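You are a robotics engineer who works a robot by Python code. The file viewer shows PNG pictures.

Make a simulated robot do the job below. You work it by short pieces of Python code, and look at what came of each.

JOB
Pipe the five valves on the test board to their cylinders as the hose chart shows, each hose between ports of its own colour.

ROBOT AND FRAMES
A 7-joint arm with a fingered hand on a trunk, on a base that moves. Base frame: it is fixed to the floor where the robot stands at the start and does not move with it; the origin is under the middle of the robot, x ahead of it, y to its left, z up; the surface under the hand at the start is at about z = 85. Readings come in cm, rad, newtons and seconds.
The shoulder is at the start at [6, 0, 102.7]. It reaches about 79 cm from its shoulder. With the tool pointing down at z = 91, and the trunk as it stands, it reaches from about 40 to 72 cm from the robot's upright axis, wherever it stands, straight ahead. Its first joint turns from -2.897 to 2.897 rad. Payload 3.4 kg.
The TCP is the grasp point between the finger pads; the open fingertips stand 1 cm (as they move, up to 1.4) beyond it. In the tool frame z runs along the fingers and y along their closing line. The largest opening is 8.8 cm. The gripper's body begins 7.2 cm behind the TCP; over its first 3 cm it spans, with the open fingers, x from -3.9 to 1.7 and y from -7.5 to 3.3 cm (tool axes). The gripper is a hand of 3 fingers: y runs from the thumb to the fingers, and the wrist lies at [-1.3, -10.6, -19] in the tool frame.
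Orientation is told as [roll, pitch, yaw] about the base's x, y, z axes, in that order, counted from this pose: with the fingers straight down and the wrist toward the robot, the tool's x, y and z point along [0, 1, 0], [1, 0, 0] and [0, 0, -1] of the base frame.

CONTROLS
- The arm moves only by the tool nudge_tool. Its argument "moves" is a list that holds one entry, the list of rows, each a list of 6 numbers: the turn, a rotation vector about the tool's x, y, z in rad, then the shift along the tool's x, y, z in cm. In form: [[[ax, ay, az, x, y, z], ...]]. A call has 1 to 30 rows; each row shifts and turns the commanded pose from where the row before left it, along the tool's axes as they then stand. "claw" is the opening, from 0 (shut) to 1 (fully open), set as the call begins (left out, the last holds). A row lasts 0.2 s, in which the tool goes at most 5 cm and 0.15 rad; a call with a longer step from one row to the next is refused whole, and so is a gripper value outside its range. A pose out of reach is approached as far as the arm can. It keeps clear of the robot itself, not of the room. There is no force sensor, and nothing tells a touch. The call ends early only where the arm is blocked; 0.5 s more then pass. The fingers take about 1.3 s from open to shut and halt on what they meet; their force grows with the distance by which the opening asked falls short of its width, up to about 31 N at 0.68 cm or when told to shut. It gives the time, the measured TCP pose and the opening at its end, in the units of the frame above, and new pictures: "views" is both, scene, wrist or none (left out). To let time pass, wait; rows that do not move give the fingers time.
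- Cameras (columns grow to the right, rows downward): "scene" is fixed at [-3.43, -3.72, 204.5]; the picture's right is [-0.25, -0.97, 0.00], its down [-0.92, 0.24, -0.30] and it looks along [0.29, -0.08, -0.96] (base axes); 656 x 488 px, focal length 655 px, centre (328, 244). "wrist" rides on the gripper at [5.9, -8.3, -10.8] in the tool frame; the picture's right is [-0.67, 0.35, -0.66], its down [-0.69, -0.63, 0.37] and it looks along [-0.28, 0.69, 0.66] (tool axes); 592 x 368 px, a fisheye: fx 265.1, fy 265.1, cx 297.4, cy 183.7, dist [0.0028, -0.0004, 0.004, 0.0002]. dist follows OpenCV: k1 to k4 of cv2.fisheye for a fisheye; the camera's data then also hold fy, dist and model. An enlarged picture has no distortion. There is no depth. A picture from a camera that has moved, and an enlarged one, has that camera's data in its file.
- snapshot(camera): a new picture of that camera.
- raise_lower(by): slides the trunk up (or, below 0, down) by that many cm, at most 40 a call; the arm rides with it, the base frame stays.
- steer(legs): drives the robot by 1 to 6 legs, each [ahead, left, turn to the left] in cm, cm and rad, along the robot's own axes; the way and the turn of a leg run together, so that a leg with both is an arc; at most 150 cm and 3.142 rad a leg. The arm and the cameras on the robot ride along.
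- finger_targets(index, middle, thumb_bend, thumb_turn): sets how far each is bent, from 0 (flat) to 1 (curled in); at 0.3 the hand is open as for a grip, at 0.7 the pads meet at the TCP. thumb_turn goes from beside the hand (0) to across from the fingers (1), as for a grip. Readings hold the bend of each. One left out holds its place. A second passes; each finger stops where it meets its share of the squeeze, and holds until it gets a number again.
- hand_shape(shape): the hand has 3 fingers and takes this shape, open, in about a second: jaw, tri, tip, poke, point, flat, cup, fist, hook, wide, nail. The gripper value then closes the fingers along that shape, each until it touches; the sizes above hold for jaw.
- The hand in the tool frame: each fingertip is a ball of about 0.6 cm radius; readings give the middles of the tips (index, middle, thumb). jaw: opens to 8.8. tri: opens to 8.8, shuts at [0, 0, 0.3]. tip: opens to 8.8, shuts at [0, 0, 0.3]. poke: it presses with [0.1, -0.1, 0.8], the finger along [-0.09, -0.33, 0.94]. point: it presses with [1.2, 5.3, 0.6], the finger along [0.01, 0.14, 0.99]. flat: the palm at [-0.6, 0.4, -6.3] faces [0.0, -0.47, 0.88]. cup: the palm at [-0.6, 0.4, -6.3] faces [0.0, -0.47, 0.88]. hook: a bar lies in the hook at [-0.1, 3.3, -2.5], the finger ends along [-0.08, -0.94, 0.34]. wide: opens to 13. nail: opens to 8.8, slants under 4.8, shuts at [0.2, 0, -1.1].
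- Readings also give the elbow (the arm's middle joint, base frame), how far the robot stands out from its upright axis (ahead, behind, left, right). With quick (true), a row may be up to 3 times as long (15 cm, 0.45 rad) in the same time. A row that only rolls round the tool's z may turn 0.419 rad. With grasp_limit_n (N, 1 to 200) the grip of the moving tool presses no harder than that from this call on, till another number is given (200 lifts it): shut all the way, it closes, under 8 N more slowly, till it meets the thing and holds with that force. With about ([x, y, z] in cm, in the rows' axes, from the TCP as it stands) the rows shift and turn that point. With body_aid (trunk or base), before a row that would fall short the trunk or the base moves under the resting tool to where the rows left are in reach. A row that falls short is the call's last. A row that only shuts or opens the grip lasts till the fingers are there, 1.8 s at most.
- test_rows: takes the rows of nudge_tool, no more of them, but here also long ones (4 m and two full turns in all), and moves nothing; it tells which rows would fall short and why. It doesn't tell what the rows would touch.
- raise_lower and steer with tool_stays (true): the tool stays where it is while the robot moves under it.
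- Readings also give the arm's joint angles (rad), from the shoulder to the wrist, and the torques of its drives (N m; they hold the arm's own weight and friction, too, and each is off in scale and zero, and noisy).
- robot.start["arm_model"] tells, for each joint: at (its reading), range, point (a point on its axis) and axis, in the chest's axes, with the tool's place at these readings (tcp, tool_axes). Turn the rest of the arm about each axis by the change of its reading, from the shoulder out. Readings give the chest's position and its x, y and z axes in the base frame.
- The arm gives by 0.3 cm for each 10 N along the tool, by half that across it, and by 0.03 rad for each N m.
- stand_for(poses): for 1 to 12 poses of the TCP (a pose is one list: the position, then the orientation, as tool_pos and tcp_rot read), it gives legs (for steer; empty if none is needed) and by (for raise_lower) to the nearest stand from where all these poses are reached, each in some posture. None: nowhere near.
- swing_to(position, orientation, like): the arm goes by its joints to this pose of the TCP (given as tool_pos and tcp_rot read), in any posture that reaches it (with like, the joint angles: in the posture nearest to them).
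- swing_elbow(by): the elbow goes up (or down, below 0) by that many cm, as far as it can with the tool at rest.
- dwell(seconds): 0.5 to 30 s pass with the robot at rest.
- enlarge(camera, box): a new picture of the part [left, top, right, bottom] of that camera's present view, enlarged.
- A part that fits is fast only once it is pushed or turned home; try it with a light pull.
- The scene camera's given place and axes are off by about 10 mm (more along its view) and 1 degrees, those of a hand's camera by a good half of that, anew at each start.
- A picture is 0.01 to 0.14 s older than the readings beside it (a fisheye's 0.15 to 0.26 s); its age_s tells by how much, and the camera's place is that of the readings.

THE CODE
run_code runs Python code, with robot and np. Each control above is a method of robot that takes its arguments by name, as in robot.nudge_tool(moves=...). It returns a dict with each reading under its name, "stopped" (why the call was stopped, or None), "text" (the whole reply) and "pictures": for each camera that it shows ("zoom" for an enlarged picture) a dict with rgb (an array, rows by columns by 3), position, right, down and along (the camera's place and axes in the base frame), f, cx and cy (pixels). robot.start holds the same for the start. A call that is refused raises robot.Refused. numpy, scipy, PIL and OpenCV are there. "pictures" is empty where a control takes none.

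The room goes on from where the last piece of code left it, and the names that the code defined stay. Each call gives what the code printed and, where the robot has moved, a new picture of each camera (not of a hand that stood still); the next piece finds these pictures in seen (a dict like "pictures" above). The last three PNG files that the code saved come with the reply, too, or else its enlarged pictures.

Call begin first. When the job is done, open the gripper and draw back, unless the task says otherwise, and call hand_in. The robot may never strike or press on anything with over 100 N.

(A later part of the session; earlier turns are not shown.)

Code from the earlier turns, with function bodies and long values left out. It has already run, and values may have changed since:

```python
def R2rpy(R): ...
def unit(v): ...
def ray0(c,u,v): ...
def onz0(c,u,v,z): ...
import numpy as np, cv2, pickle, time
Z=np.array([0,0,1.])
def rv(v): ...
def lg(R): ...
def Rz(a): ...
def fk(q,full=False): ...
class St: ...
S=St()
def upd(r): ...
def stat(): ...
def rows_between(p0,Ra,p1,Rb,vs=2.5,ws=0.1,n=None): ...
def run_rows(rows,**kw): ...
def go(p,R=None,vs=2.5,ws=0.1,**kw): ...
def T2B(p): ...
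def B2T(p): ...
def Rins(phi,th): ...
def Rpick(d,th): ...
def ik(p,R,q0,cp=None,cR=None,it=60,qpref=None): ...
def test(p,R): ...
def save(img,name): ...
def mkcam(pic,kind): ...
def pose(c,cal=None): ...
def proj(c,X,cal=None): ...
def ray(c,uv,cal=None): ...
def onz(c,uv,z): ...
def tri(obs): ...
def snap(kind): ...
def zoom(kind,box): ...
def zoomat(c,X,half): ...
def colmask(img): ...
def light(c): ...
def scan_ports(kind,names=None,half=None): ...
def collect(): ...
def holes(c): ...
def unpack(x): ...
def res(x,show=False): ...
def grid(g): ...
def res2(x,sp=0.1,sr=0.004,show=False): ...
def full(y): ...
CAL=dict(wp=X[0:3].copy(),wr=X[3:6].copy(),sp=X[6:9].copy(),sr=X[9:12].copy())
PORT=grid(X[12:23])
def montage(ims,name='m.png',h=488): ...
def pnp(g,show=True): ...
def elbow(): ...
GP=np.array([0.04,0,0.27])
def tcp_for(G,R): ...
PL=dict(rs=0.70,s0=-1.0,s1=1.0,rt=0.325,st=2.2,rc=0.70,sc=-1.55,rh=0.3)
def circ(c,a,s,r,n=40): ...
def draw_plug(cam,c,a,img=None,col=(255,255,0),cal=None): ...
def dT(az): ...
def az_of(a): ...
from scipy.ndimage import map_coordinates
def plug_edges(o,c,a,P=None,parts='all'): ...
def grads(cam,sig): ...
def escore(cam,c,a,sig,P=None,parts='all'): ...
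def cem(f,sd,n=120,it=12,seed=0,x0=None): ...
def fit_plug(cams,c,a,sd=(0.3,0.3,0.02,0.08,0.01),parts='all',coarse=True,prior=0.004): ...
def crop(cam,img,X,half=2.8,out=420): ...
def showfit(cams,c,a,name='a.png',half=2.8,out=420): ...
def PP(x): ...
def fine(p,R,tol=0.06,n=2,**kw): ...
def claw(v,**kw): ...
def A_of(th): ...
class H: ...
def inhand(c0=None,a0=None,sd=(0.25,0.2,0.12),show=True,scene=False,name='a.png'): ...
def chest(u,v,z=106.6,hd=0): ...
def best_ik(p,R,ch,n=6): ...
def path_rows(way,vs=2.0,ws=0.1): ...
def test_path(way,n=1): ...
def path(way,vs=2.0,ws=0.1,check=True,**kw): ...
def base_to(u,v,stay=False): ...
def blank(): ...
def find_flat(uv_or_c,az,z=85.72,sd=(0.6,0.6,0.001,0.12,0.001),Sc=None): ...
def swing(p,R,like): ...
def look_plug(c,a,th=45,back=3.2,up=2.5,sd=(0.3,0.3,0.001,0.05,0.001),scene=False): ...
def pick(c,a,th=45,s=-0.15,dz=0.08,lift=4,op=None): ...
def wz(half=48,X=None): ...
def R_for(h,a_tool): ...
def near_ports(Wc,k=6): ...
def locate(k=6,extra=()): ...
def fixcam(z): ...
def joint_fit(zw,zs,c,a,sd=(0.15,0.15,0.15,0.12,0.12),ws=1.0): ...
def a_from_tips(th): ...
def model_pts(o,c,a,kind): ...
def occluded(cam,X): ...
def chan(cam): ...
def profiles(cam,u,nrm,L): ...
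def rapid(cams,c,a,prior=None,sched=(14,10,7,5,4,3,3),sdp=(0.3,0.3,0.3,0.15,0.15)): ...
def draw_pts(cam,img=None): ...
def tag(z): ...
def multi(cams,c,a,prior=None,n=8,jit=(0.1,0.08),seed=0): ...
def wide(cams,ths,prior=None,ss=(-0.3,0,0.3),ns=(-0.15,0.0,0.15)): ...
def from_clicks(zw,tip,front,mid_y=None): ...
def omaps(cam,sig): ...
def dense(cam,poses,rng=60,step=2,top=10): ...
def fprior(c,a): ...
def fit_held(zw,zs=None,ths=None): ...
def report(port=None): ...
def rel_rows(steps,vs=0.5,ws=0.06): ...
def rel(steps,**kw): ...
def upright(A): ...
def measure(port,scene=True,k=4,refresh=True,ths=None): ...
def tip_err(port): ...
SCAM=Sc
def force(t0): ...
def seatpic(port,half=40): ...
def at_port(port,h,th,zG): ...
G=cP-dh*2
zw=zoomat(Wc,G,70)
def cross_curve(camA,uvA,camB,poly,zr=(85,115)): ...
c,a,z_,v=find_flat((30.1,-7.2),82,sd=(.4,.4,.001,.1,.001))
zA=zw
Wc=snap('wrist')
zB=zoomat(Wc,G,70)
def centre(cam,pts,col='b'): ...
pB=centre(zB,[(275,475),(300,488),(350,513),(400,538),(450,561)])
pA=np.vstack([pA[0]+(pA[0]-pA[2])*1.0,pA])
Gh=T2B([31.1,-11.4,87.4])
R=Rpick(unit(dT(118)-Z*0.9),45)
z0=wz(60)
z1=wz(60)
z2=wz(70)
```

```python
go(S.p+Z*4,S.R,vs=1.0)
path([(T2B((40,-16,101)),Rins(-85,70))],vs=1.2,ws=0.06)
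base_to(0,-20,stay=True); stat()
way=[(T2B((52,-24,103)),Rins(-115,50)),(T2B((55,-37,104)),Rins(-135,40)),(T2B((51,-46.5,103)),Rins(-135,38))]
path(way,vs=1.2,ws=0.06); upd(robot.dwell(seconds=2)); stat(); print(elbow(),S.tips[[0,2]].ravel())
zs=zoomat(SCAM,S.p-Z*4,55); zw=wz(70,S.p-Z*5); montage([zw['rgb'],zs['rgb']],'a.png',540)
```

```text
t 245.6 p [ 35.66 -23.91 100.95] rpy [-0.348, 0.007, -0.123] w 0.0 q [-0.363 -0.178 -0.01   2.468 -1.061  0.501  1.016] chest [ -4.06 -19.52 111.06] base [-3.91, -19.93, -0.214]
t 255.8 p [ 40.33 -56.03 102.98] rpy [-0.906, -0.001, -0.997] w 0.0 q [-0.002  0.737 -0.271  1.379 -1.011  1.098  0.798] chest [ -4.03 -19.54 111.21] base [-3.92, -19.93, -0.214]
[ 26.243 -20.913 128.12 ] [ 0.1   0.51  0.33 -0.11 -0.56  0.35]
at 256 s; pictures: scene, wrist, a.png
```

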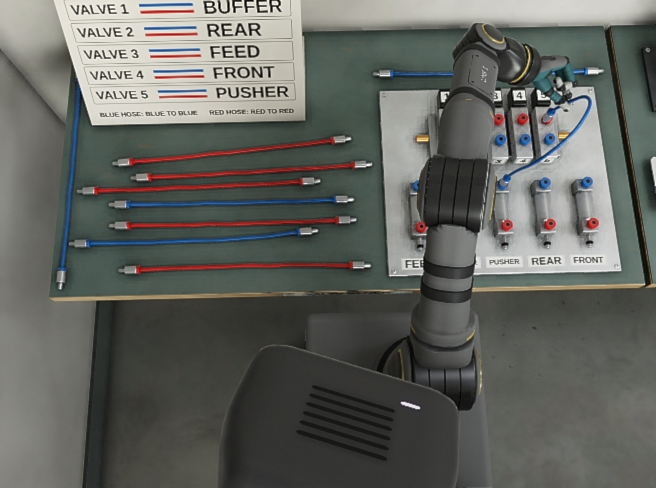

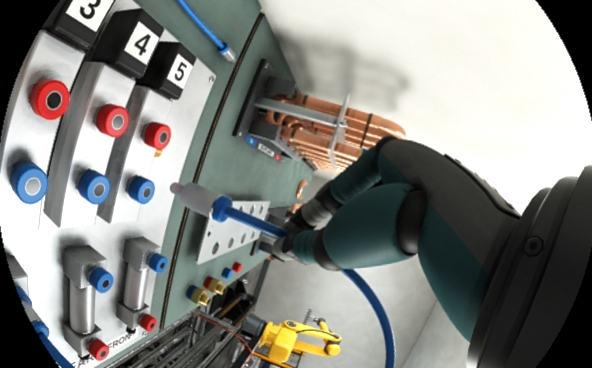

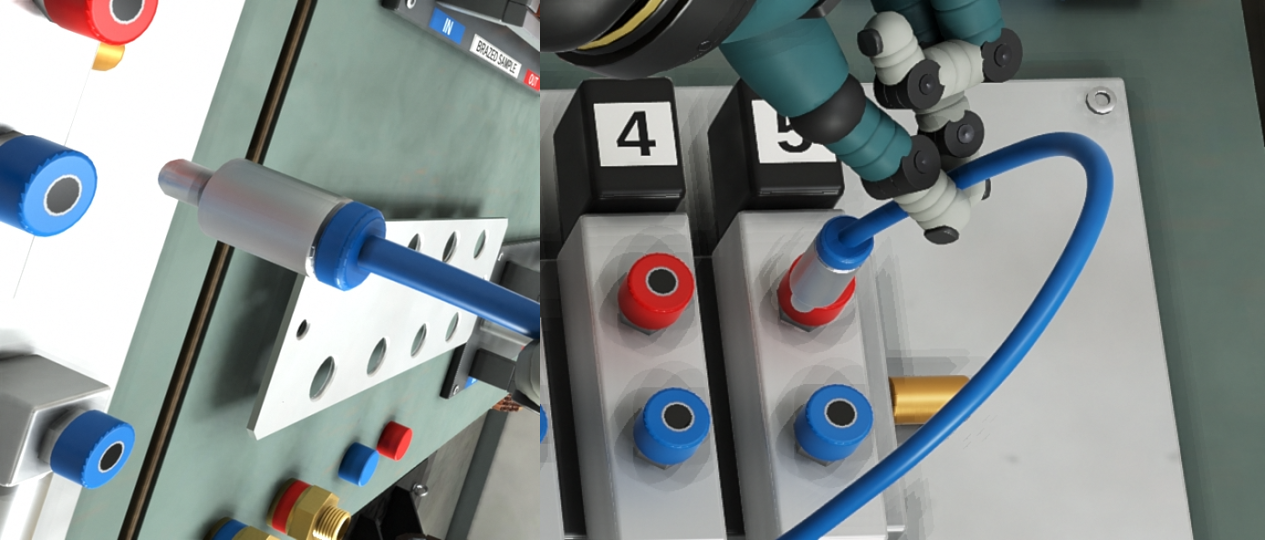

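```python
lib19=r'''
def vprior(c,a): return np.array([a[0]/0.05,a[1]/0.05])
def colour_ok(cam,c,a,col):
    o,_=pose(cam); v=c-o; v=unit(v-a*(a@v)); n=np.cross(a,v); t=np.radians(np.linspace(-55,55,7))[:,None]
    red,blue=colmask(cam['rgb']); m=blue if col=='b' else red; hh,ww=m.shape
    def fr(s):
        u=proj(cam,c+a*s+0.7*(np.sin(t)*n-np.cos(t)*v)).astype(int); return m[np.clip(u[:,1],0,hh-1),np.clip(u[:,0],0,ww-1)].mean()
    return fr(-1.35)-0.5*fr(-0.6)-0.5*fr(0.3)
def fit_dangle(zw,zs,c,col,rng=110,drange=1.6):
    o,_=pose(zw); los=unit(c-o); side=unit(np.cross(Z,los))
    poses=[(c+los*d,unit(-Z+side*t)) for d in np.arange(-drange,drange+0.01,0.4) for t in (-0.05,0,0.05)]
    hyp=dense(zw,poses,rng=rng,top=54); hyp.sort(key=lambda h:-(h[0]+0.3*colour_ok(zw,h[1],h[2],col)))
    out=[rapid([zw],cc,aa,vprior,sched=(7,5,4,3,3),sdp=(.6,.6,.6,.15,.15)) for v,cc,aa in hyp[:8]]; out.sort(key=lambda b:-(b[2]+0.3*colour_ok(zw,b[0],b[1],col))); c,a,vw=out[0]; cw,aw=c,a; v2=0; los=unit(c-o)
    if zs is not None:
        out=[rapid([zw,zs],c+los*d,a,vprior,sched=(6,4,3,3)) for d in np.arange(-0.48,0.49,0.12)]
        out.sort(key=lambda b:-b[2]); c,a,v2=rapid([zw,zs],out[0][0],out[0][1],vprior,sched=(3,3))
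    else: rapid([zw],c,a,vprior,sched=(3,))
    H.C,H.A=c,a; H.c=H.R.T@(c-H.p); H.a=H.R.T@a; H.v=vw; H.v2=v2; H.dtip=(c+a*PL['st']-cw-aw*PL['st'])@los
def measure_d(port,cguess=None,scene=True,k=4,half=50,**kw):
    locate(k=k,extra=[port]); cg=H.p+H.R@H.c if cguess is None else cguess
    Wc=snap('wrist'); zw=fixcam(zoomat(Wc,cg-Z*0.9+(S.p-H.p),half)); zs=zoomat(SCAM,cg,55) if scene else None
    H.zw,H.zs=zw,zs; fit_dangle(zw,zs,cg,port[-1],**kw); report(port)
    im=draw_pts(zw); cv2.polylines(im,[np.round((proj(zw,circ(PORT[port],Z,0,0.39))-0.5)*16).astype(np.int32)],True,(0,255,0),1,cv2.LINE_AA,4)
    H.img=np.hstack([cv2.resize(im,(480,480),interpolation=cv2.INTER_AREA)]+([crop(zs,draw_pts(zs),H.C,2.6,480)] if zs is not None else []))
'''
exec(lib19); open('lib19.py','w').write(lib19)
X,e=tri([(zw,np.array([360,250])*592/540),(zs,np.array([848-540,238])*488/540)]); print(B2T(X),e)
t0=time.time(); measure_d('v5b',X-Z*1.64); print(time.time()-t0); save(H.img,'a.png')
```

```text
[ 51.681 -44.991  99.578] [0.01679683994332885, 0.016796839943307967]
pnp n 3 rms 0.04 true-read [-0.083 -0.006 -0.072] rot [-0.001 -0.003 -0.   ]
t256 score 0.70/0.53 th 37.5 ay 0.00 c [ 4.862 -0.597  1.813] dtip 0.24 axis [ 0.013  0.002 -1.   ] tip-port [1.591 2.109 3.693]
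16.43036699295044
at 256 s; pictures: a.png
```

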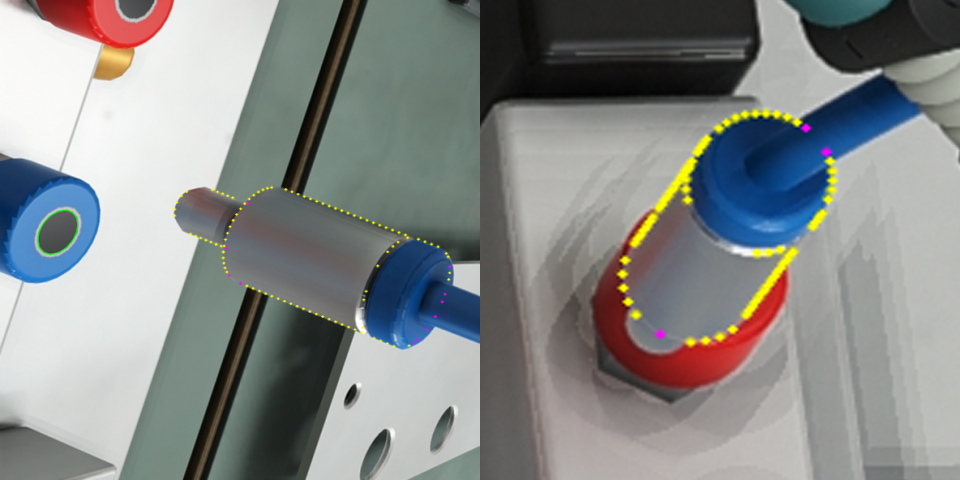

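```python
e=tip_err('v5b'); rel([(-e*[1,1,0]-Z*2.2,np.zeros(3),0.6),(-Z*(e[2]-2.2-0.5),np.zeros(3),0.4)]); upd(robot.dwell(seconds=1.5))
measure_d('v5b',rng=70,drange=0.8); save(H.img,'a.png')
```

```text
pnp n 5 rms 0.19 true-read [-0.048  0.059 -0.108] rot [ 0.001 -0.004  0.   ]
t260 score 0.77/0.60 th 37.6 ay 0.00 c [ 4.738 -0.55   1.918] dtip 0.21 axis [ 0.012  0.004 -1.   ] tip-port [0.011 0.085 0.555]
at 260 s; pictures: scene, wrist, a.png
```

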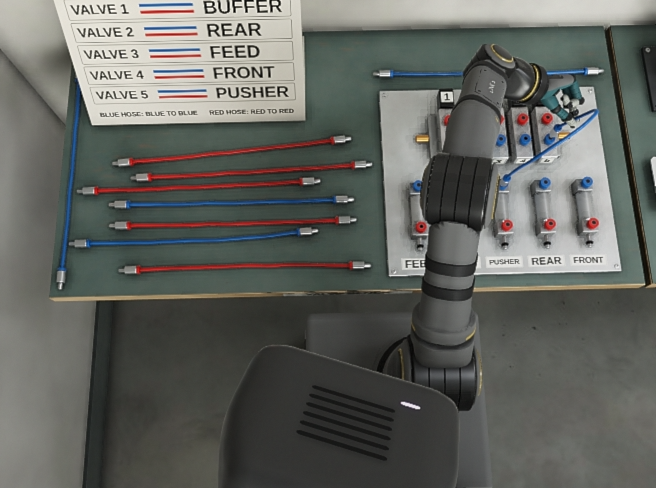

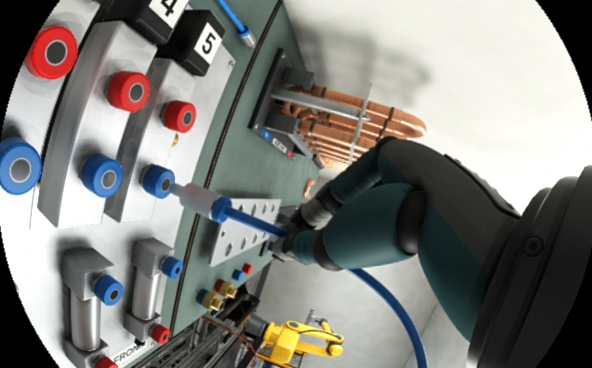

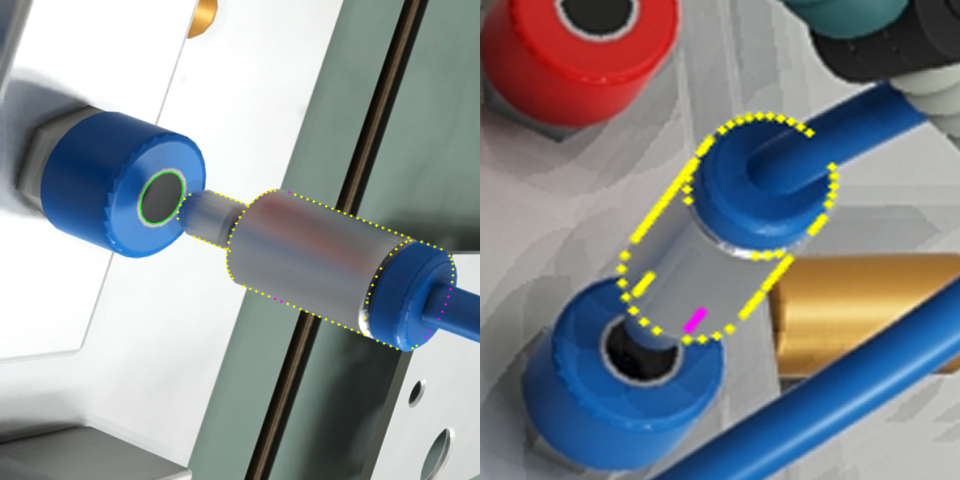

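```python
e=tip_err('v5b'); t0=np.array(S.r['joint torques']); p0=S.p.copy()
rel([(-e*[1,1,0]-Z*0.2,np.zeros(3),0.2),(-Z*0.75,np.zeros(3),0.15)]); print(force(t0)); i1=seatpic('v5b',55)['rgb']
rel([(-Z*0.5,np.zeros(3),0.15)]); print(force(t0),B2T(S.p-p0)); i2=seatpic('v5b',55)['rgb']
montage([i1,i2],'a.png',480)
```

```text
[ 0.841 -1.311 -1.068]
[ 0.028 -0.447 -1.304] [ 0.062 -0.15  -1.43 ]
at 263 s; pictures: scene, wrist, a.png
```

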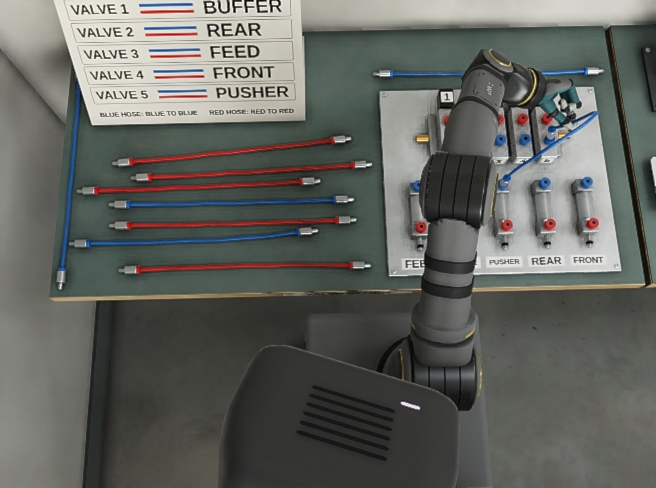

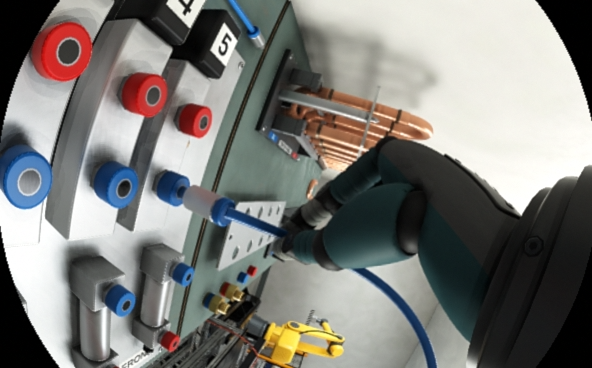

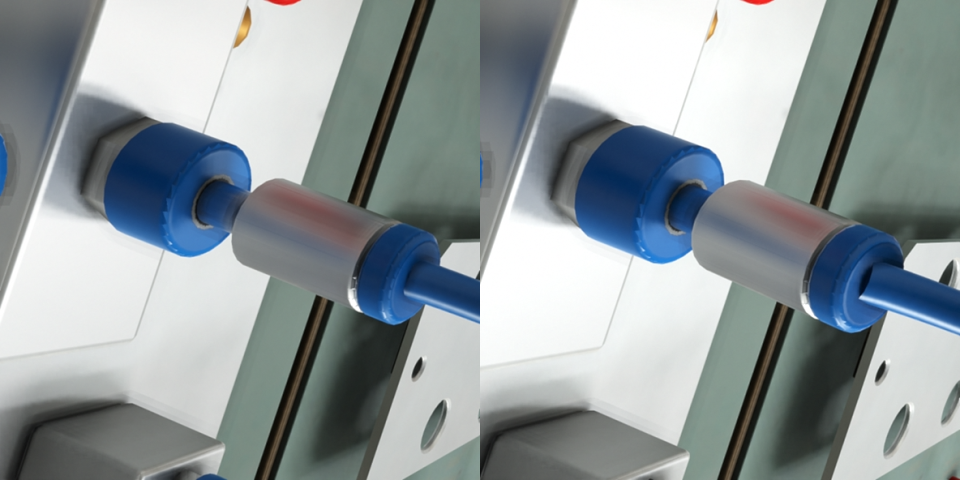

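```python
measure_d('v5b',cguess=PORT['v5b']+Z*1.7,rng=50,drange=0.4,k=3); i0=H.img
Ct=H.C+H.A*PL['sc']; G=H.p+H.R@GP; v=G-Ct; L=np.linalg.norm(v); print(B2T(v),L)
Ct=PORT['v5b']+Z*(Ct[2]-PORT['v5b'][2]); w=upright(unit(-v))*0.6
H.c=H.R.T@(Ct-H.p); H.a=np.zeros(3)
vn=rv(w)@v; rel([(Z*(L-0.1)-vn+ (Ct+v-G),w,0.3)]); print(force(t0)); ims=[seatpic('v5b',60)['rgb']]; p0=S.p.copy()
for dz in (0.5,0.5):
    rel([(-Z*dz,np.zeros(3),0.15)]); F=force(t0); print(B2T(S.p-p0),F); ims.append(seatpic('v5b',60)['rgb'])
montage(ims,'a.png',480)
```

```text
pnp n 3 rms 0.08 true-read [-0.057 -0.01   0.111] rot [-0.    -0.002 -0.003]
t263 score 0.53/0.38 th 38.5 ay 0.02 c [ 4.681 -0.882  1.474] dtip 0.04 axis [ 0.012 -0.021 -1.   ] tip-port [ 0.047  0.258 -0.341]
[-0.736 -2.005  2.756] 3.4864941458858336
[-2.47   0.377  1.36 ]
[ 0.063 -0.058 -0.52 ] [-1.181 -0.838  0.353]
[ 0.05  -0.092 -1.09 ] [-1.705  0.152  0.63 ]
at 268 s; pictures: scene, wrist, a.png
```

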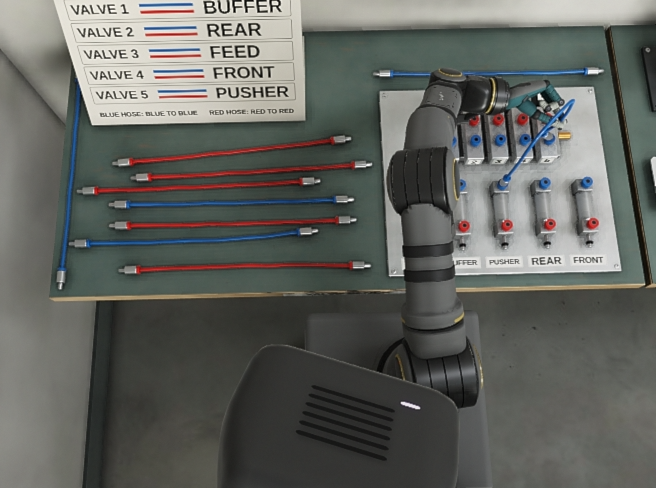

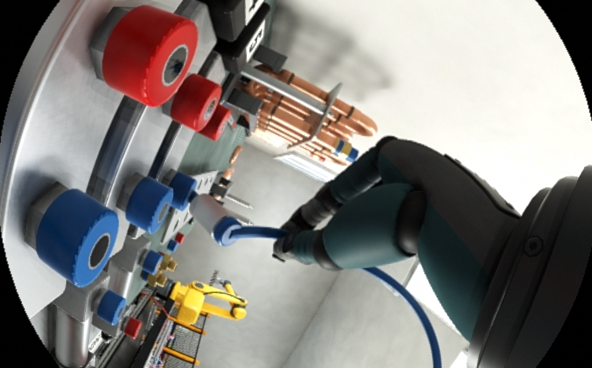

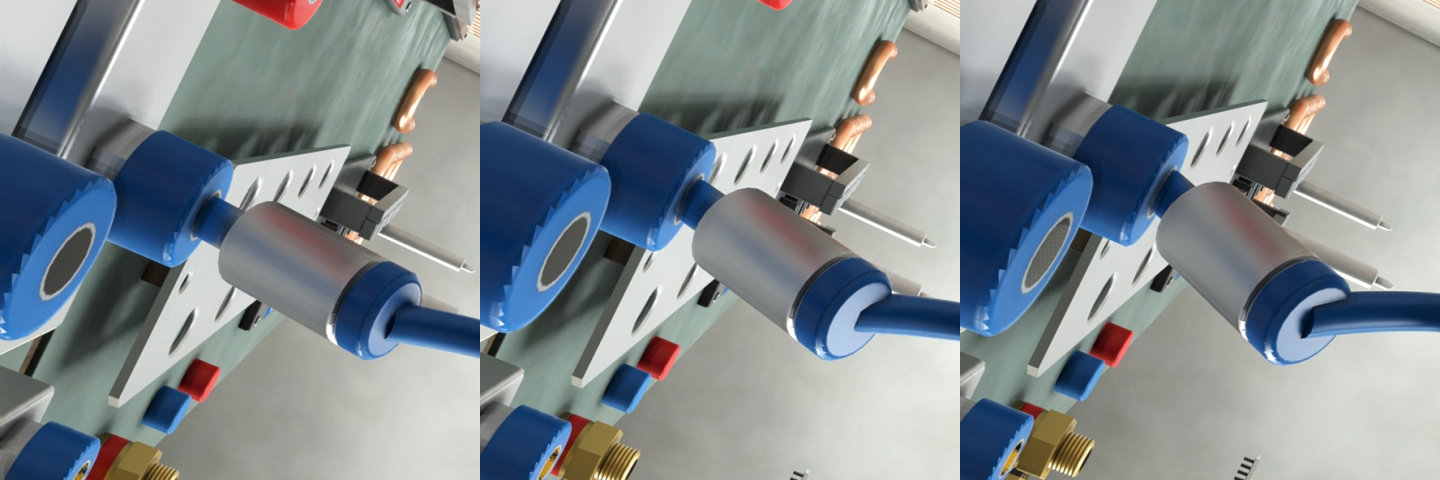

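```python
go(S.p+Z*2.0,S.R,vs=0.5); 
way=[(T2B((51,-46.5,104)),Rins(-135,42)),(T2B((55,-37,104)),Rins(-135,42)),(T2B((52,-24,103)),Rins(-115,50)),(T2B((42,-15,100)),Rins(-85,70))]
path(way,vs=1.2,ws=0.06); base_to(-10,-20,stay=True)
path([(T2B((34.2,-8.5,94)),Rins(-78,85))],vs=1.0,ws=0.06); upd(robot.dwell(seconds=1.5)); stat()
zw=wz(80,S.p-Z*3+dT(100)*3); save(zw['rgb'],'a.png')
```

```text
t 287.1 p [ 31.61 -15.39  94.15] rpy [-0.088, 0.002, 0.004] w 0.0 q [-0.546  0.195 -0.211  2.318 -1.569  0.11   1.639] chest [-14.07 -17.46 111.22] base [-14.34, -17.27, -0.211]
at 287 s; pictures: scene, wrist, a.png
```

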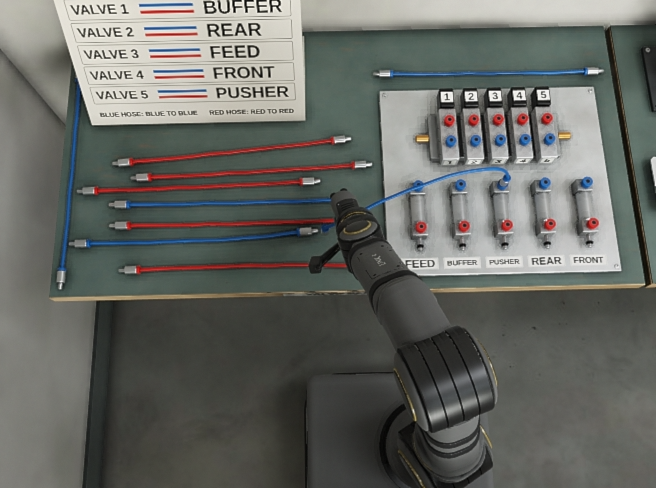

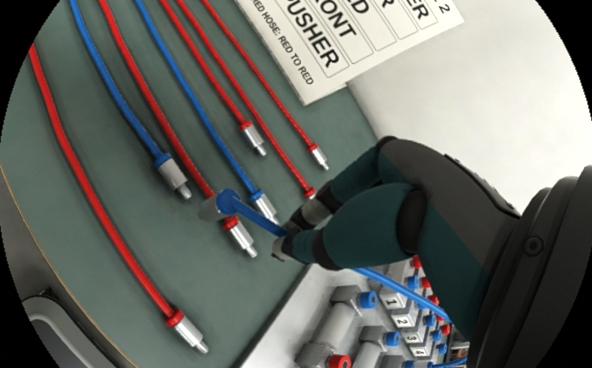

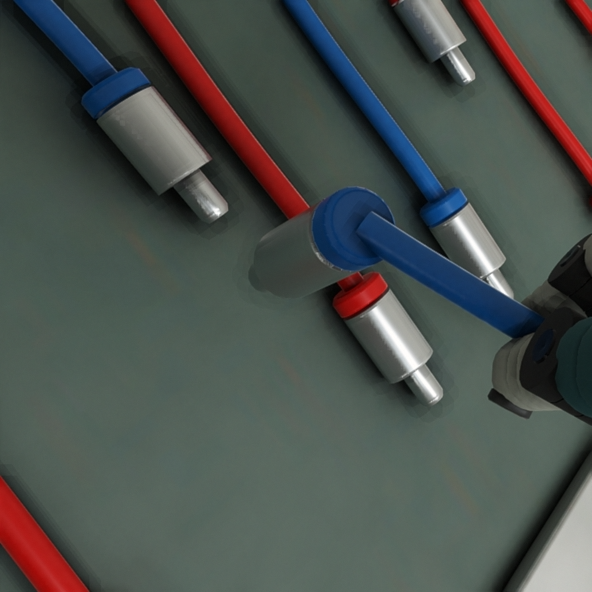

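```python
R=Rins(-78,88)
path([(T2B((33.1,-8.2,91.2)),R),(T2B((33.2,-10.2,89.8)),R),(T2B((33.4,-12.0,87.9)),R)],vs=0.5)
claw(0.22); go(S.p+Z*3+dT(102)*2,R,vs=0.8); path([(T2B((26,0,100)),R)],vs=2)
Sc=snap('scene'); SCAM=Sc; zs=zoomat(Sc,T2B((33,-9,86)),55); save(zs['rgb'],'a.png')
```

```text
at 298 s; pictures: scene, wrist, a.png
```

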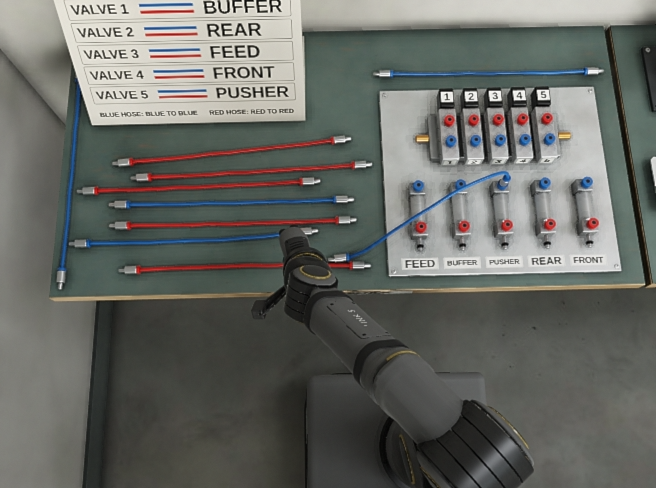

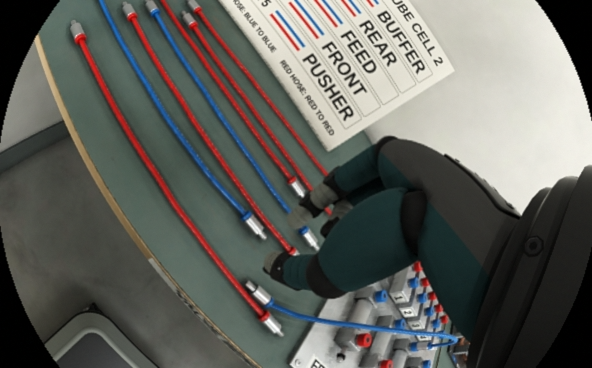

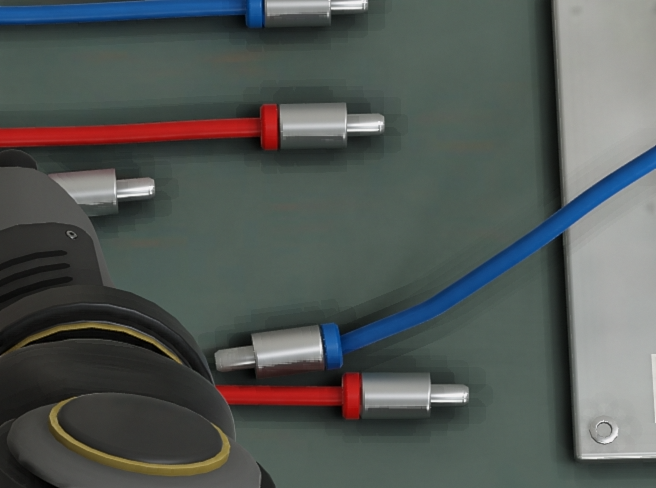

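```python
c,a,zs,v=find_flat((29.9,-7.0),97,sd=(.4,.4,.001,.1,.001))
R=Rpick(a,45); claw(0.27)
path([(tcp_for(c+Z*9+a*2,R),R)],vs=2)
c1,a1,v=look_plug(c,a,back=2.6,up=2.8); i0=H.look
R=Rpick(a1,45); y=R[:,1]; G=c1-0.25*a1; G[2]=86.25
path([(tcp_for(G+y*0.3+Z*1.2,R),R),(tcp_for(G+y*0.3,R),R)],vs=0.6); z0=wz(55)
path([(tcp_for(G+y*1.3,R),R),(tcp_for(G+y*2.2-Z*0.43,R),R)],vs=0.4); z1=wz(55); print(B2T(S.p+S.R@GP))
montage([i0,z0['rgb'],z1['rgb']],'a.png',460)
```

```text
plug [29.619 -7.57  85.72 ] az 96.6 score 0.74
wrist fit [29.565 -7.67  85.72 ] az 96.7 el 0.0 score 0.71 shift [-0.093  0.065 -0.     0.001  0.   ]
[31.583 -7.727 86.018]
at 310 s; pictures: scene, wrist, a.png
```

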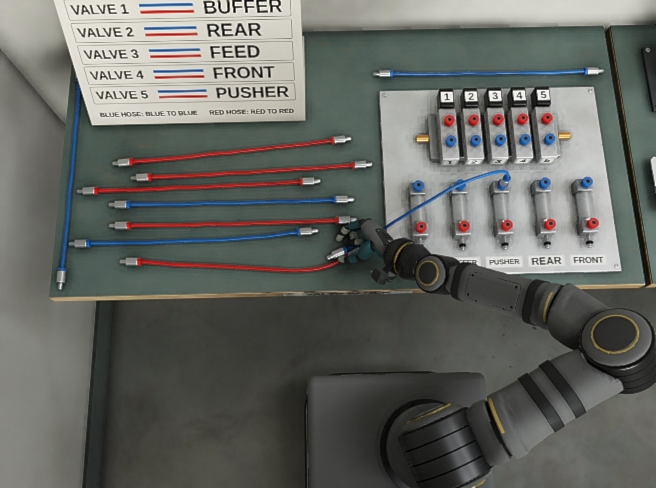

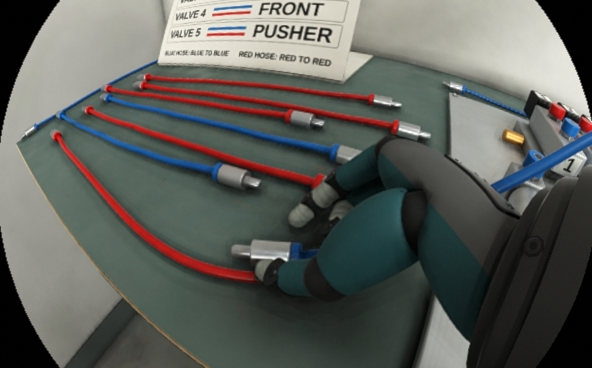

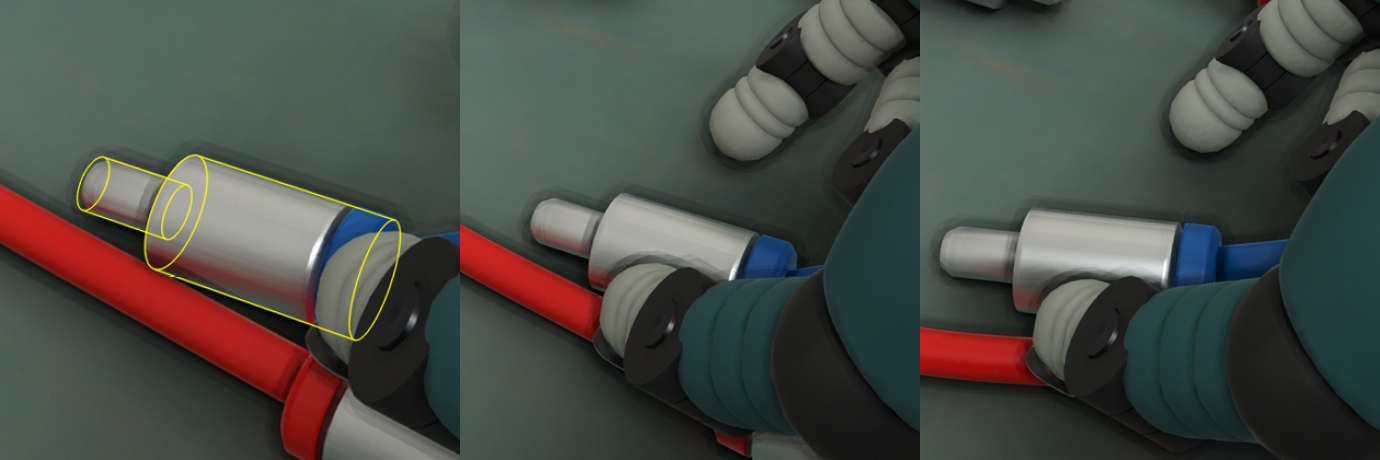

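```python
G=S.p+S.R@GP; R=Rpick(dT(107),45); go(tcp_for(G+R[:,1]*-0.15,R),R,vs=0.3,ws=0.05)
claw(0,grasp_limit_n=6); print(S.w,S.tips[[0,2]].ravel(),B2T(S.p+S.R@GP)); z0=wz(55)
go(S.p+Z*2.5,S.R,vs=0.6); print(S.w,S.tips[[0,2]].ravel()); z1=wz(55)
montage([z0['rgb'],z1['rgb']],'a.png',460)
```

```text
0.78 [ 0.2   0.65  0.34  0.52 -1.63  0.29] [31.633 -7.707 86.017]
0.01 [ 0.14  0.22  0.28 -0.04 -0.82  0.27]
at 314 s; pictures: scene, wrist, a.png
```

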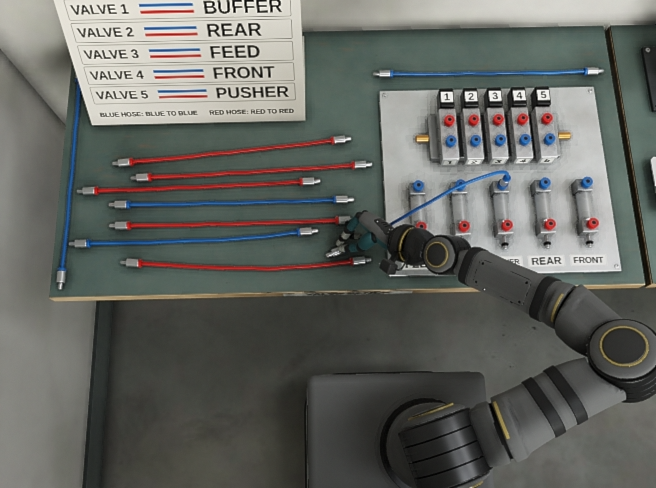

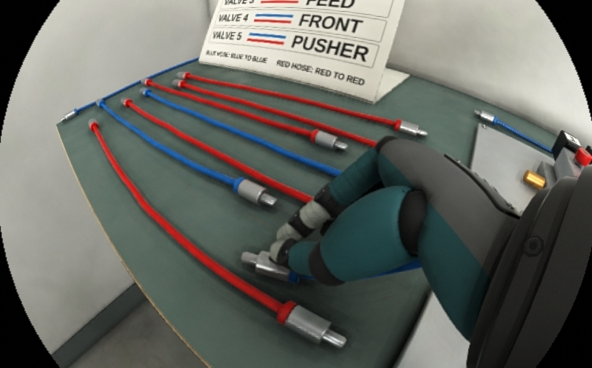

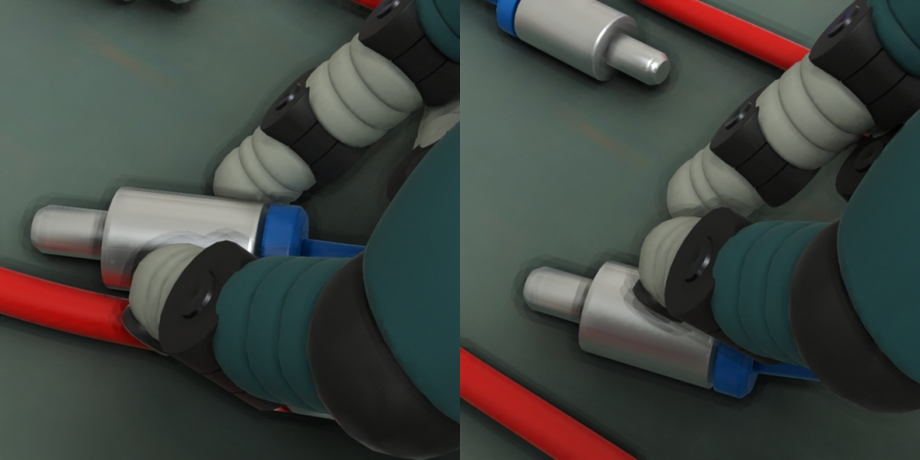

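```python
go(S.p+Z*2,S.R,vs=0.8); claw(0.22)
path([(S.p+dT(107)*6+Z*4+T2B([4,0,0]),S.R)],vs=1.5)
Sc=snap('scene'); zs=zoomat(Sc,T2B((31,-9,86)),55); save(zs['rgb'],'a.png')
```

```text
at 318 s; pictures: scene, wrist, a.png
```

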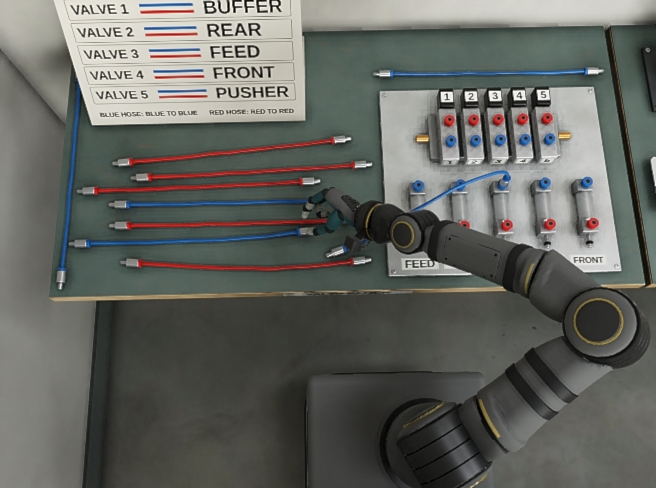

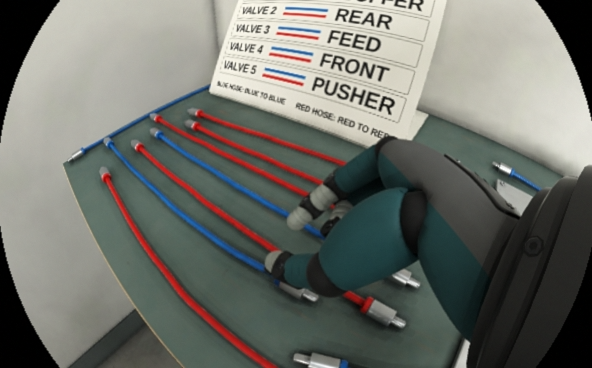

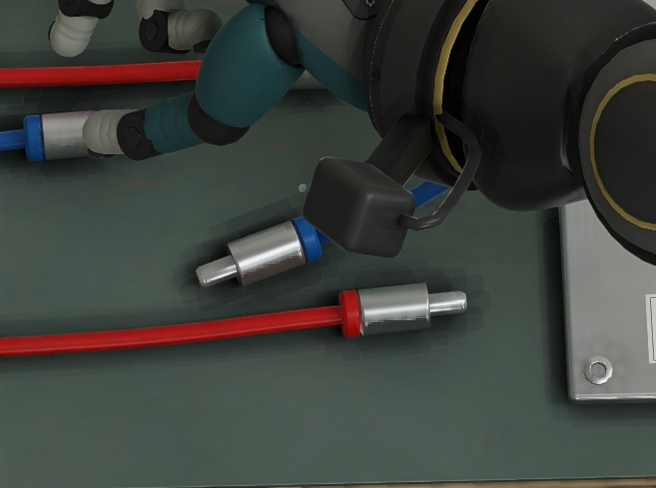

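```python
lib20=r'''
def gapd(): return np.linalg.norm(S.tips[0]-S.tips[2])
def pick2(c,a,th=45,s=-0.1,dy=0.0,dz=0.04,op=0.24,lift=2.5):
    R=Rpick(a,th); up_=R@np.array([np.sin(np.radians(th)),0,-np.cos(np.radians(th))]); G=c+s*a+up_*dz+R[:,1]*dy
    if abs(S.w/8.8-op)>0.035: claw(op)
    go(tcp_for(G+up_*1.6-0.6*a,R),R,vs=1.0); go(tcp_for(G,R),R,vs=0.5); e=S.p-tcp_for(G,R)
    if np.linalg.norm(e)>0.17: go(tcp_for(G,R),R,vs=0.5); e=S.p-tcp_for(G,R)
    claw(0,grasp_limit_n=6); d0=gapd(); mid=(S.tips[0]+S.tips[2])/2
    go(S.p+Z*lift,R,vs=0.6); d1=gapd()
    if d1<1.7: print('PICK FAILED',B2T(e),d0,mid,d1); return False
    claw(0,grasp_limit_n=200); print('pick err',B2T(e),'tip gaps %.2f %.2f %.2f'%(d0,d1,gapd()),'mid',mid)
    H.c=GP-s*A_of(th); H.a=A_of(th); return gapd()>1.6
def held(port=None,ths=None):
    H.p,H.R,H.cj=S.p.copy(),S.R.copy(),CAL
    Wc=snap('wrist'); zw=tag(zoomat(Wc,S.p+S.R@(H.c+0.8*H.a),46)); H.zw=zw; fit_held(zw,None,ths); report(port)
'''
exec(lib20); open('lib20.py','w').write(lib20)
c=onz(zs,(267,254),85.72); a=dT(108)
c1,a1,v=look_plug(c,a,back=2.8,up=2.8); i0=H.look
ok=pick2(c1,a1,dy=0.17,op=0.22)
if ok: held()
montage([i0,H.img],'a.png',420)
```

```text
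wrist fit [30.879 -7.473 85.72 ] az 109.6 el -0.0 score 0.71 shift [-0.291  0.087 -0.     0.028 -0.   ]
pick err [-0.11   0.028  0.007] tip gaps 2.20 2.19 1.93 mid [0.1   0.095 0.41 ]
t326 score 0.51/0.00 th 55.9 ay -0.08 c [0.189 0.187 0.266] dtip 0.00 axis [-0.404  0.894 -0.192]
at 327 s; pictures: scene, wrist, a.png
```

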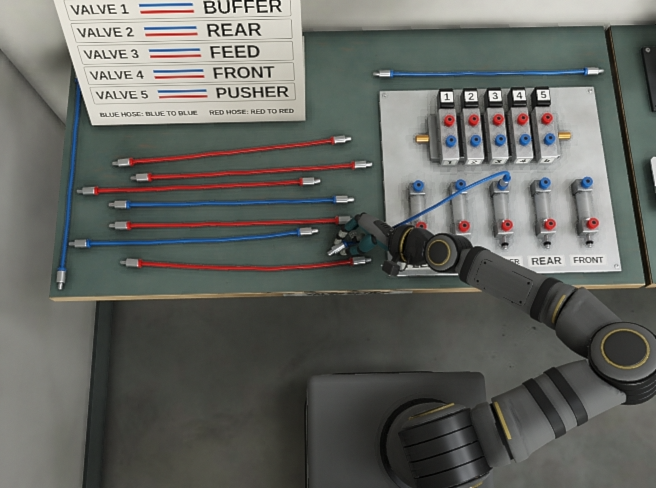

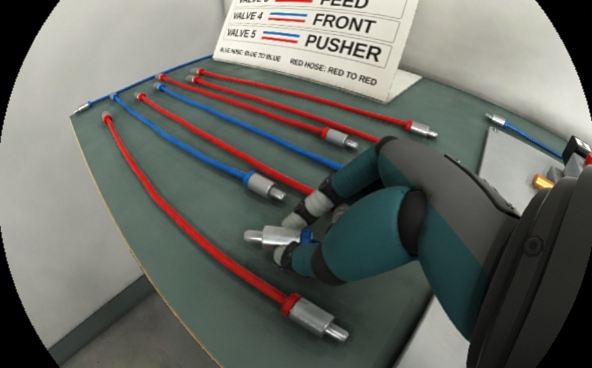

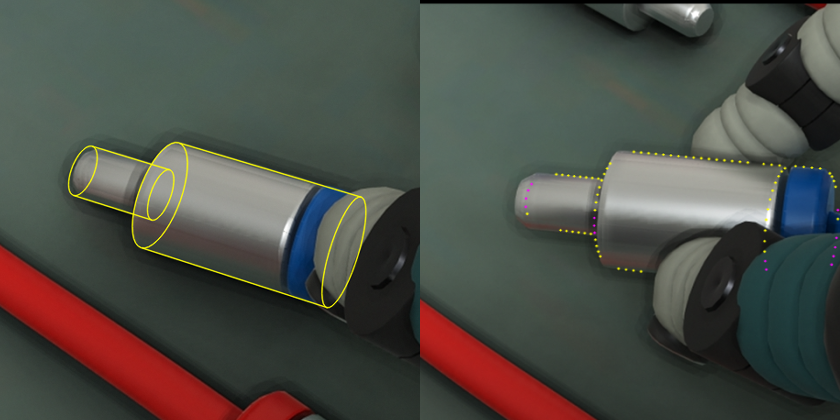

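```python
th=54
path([(T2B((33,-10,94)),Rins(-72,th+50)),(T2B((40,-16,99)),Rins(-85,th+24))],vs=1.2,ws=0.07)
base_to(-1,-21,stay=True); print(S.tips[[0,2]].ravel())
R=Rins(-138,th)
way=[(T2B((52,-25,100)),Rins(-120,th+10)),(T2B((55,-37,100)),Rins(-138,th+2)),(tcp_for(PORT['v5b']+Z*4.5,R),R)]
path(way,vs=1.4,ws=0.07); print(elbow(),S.q,S.tips[[0,2]].ravel())
measure('v5b',k=3); save(H.img,'a.png')
```

```text
[ 0.01  1.12  0.44 -0.31 -0.82  0.36]
[ 21.511 -37.333 123.47 ] [-2.244 -1.009 -2.138  1.475 -1.751  1.436  1.129] [ 0.15  1.13  0.36 -0.31 -0.82  0.36]
pnp n 3 rms 0.10 true-read [-0.037  0.071 -0.028] rot [ 0.004 -0.002 -0.003]
t339 score 0.53/0.48 th 48.1 ay -0.18 c [-0.073  0.215  0.281] dtip -0.34 axis [-0.033  0.205 -0.978] tip-port [-0.057  0.218  2.245]
at 339 s; pictures: scene, wrist, a.png
```

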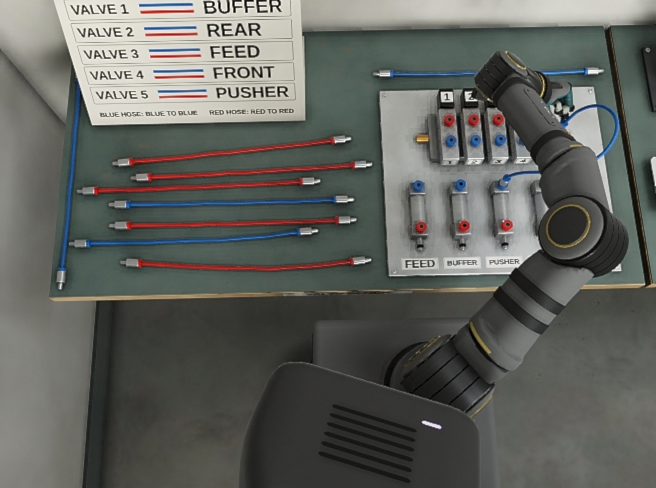

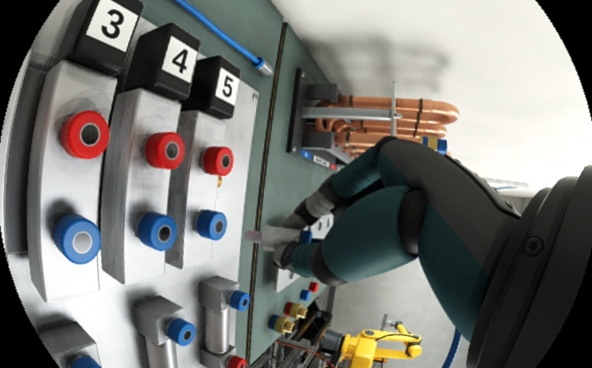

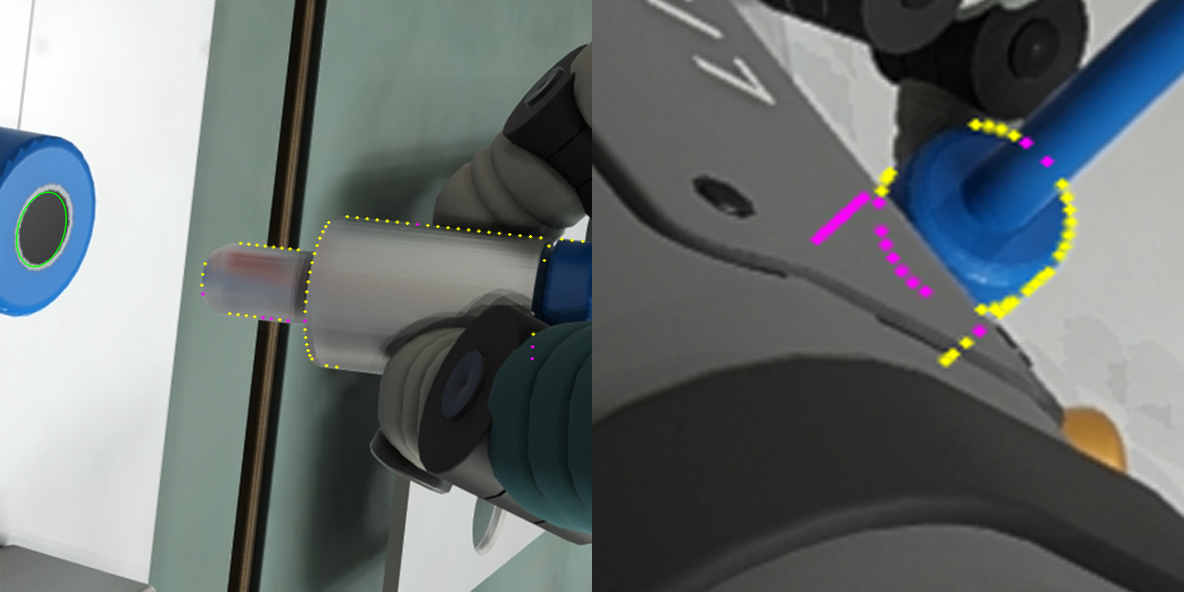

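```python
upd(robot.swing_elbow(by=12)); print(elbow(),S.q)
e=tip_err('v5b'); rel([(Z*0.7-e,upright(H.A))])
measure('v5b',k=3); print(elbow(),S.tips[[0,2]].ravel()); save(H.img,'a.png')
```

```text
[ 22.643 -32.383 127.02 ] [-2.48  -0.815 -2.543  1.475 -1.459  1.211  1.136]
pnp n 5 rms 0.26 true-read [-0.039  0.079  0.023] rot [-0.    -0.003 -0.002]
t342 score 0.54/0.44 th 50.8 ay -0.16 c [0.007 0.19  0.638] dtip -0.11 axis [-0.02  -0.054 -0.998] tip-port [-0.157 -0.238  0.483]
[ 24.371 -31.855 125.46 ] [-0.02  1.1   0.38 -0.31 -0.82  0.36]
at 342 s; pictures: scene, wrist, a.png
```

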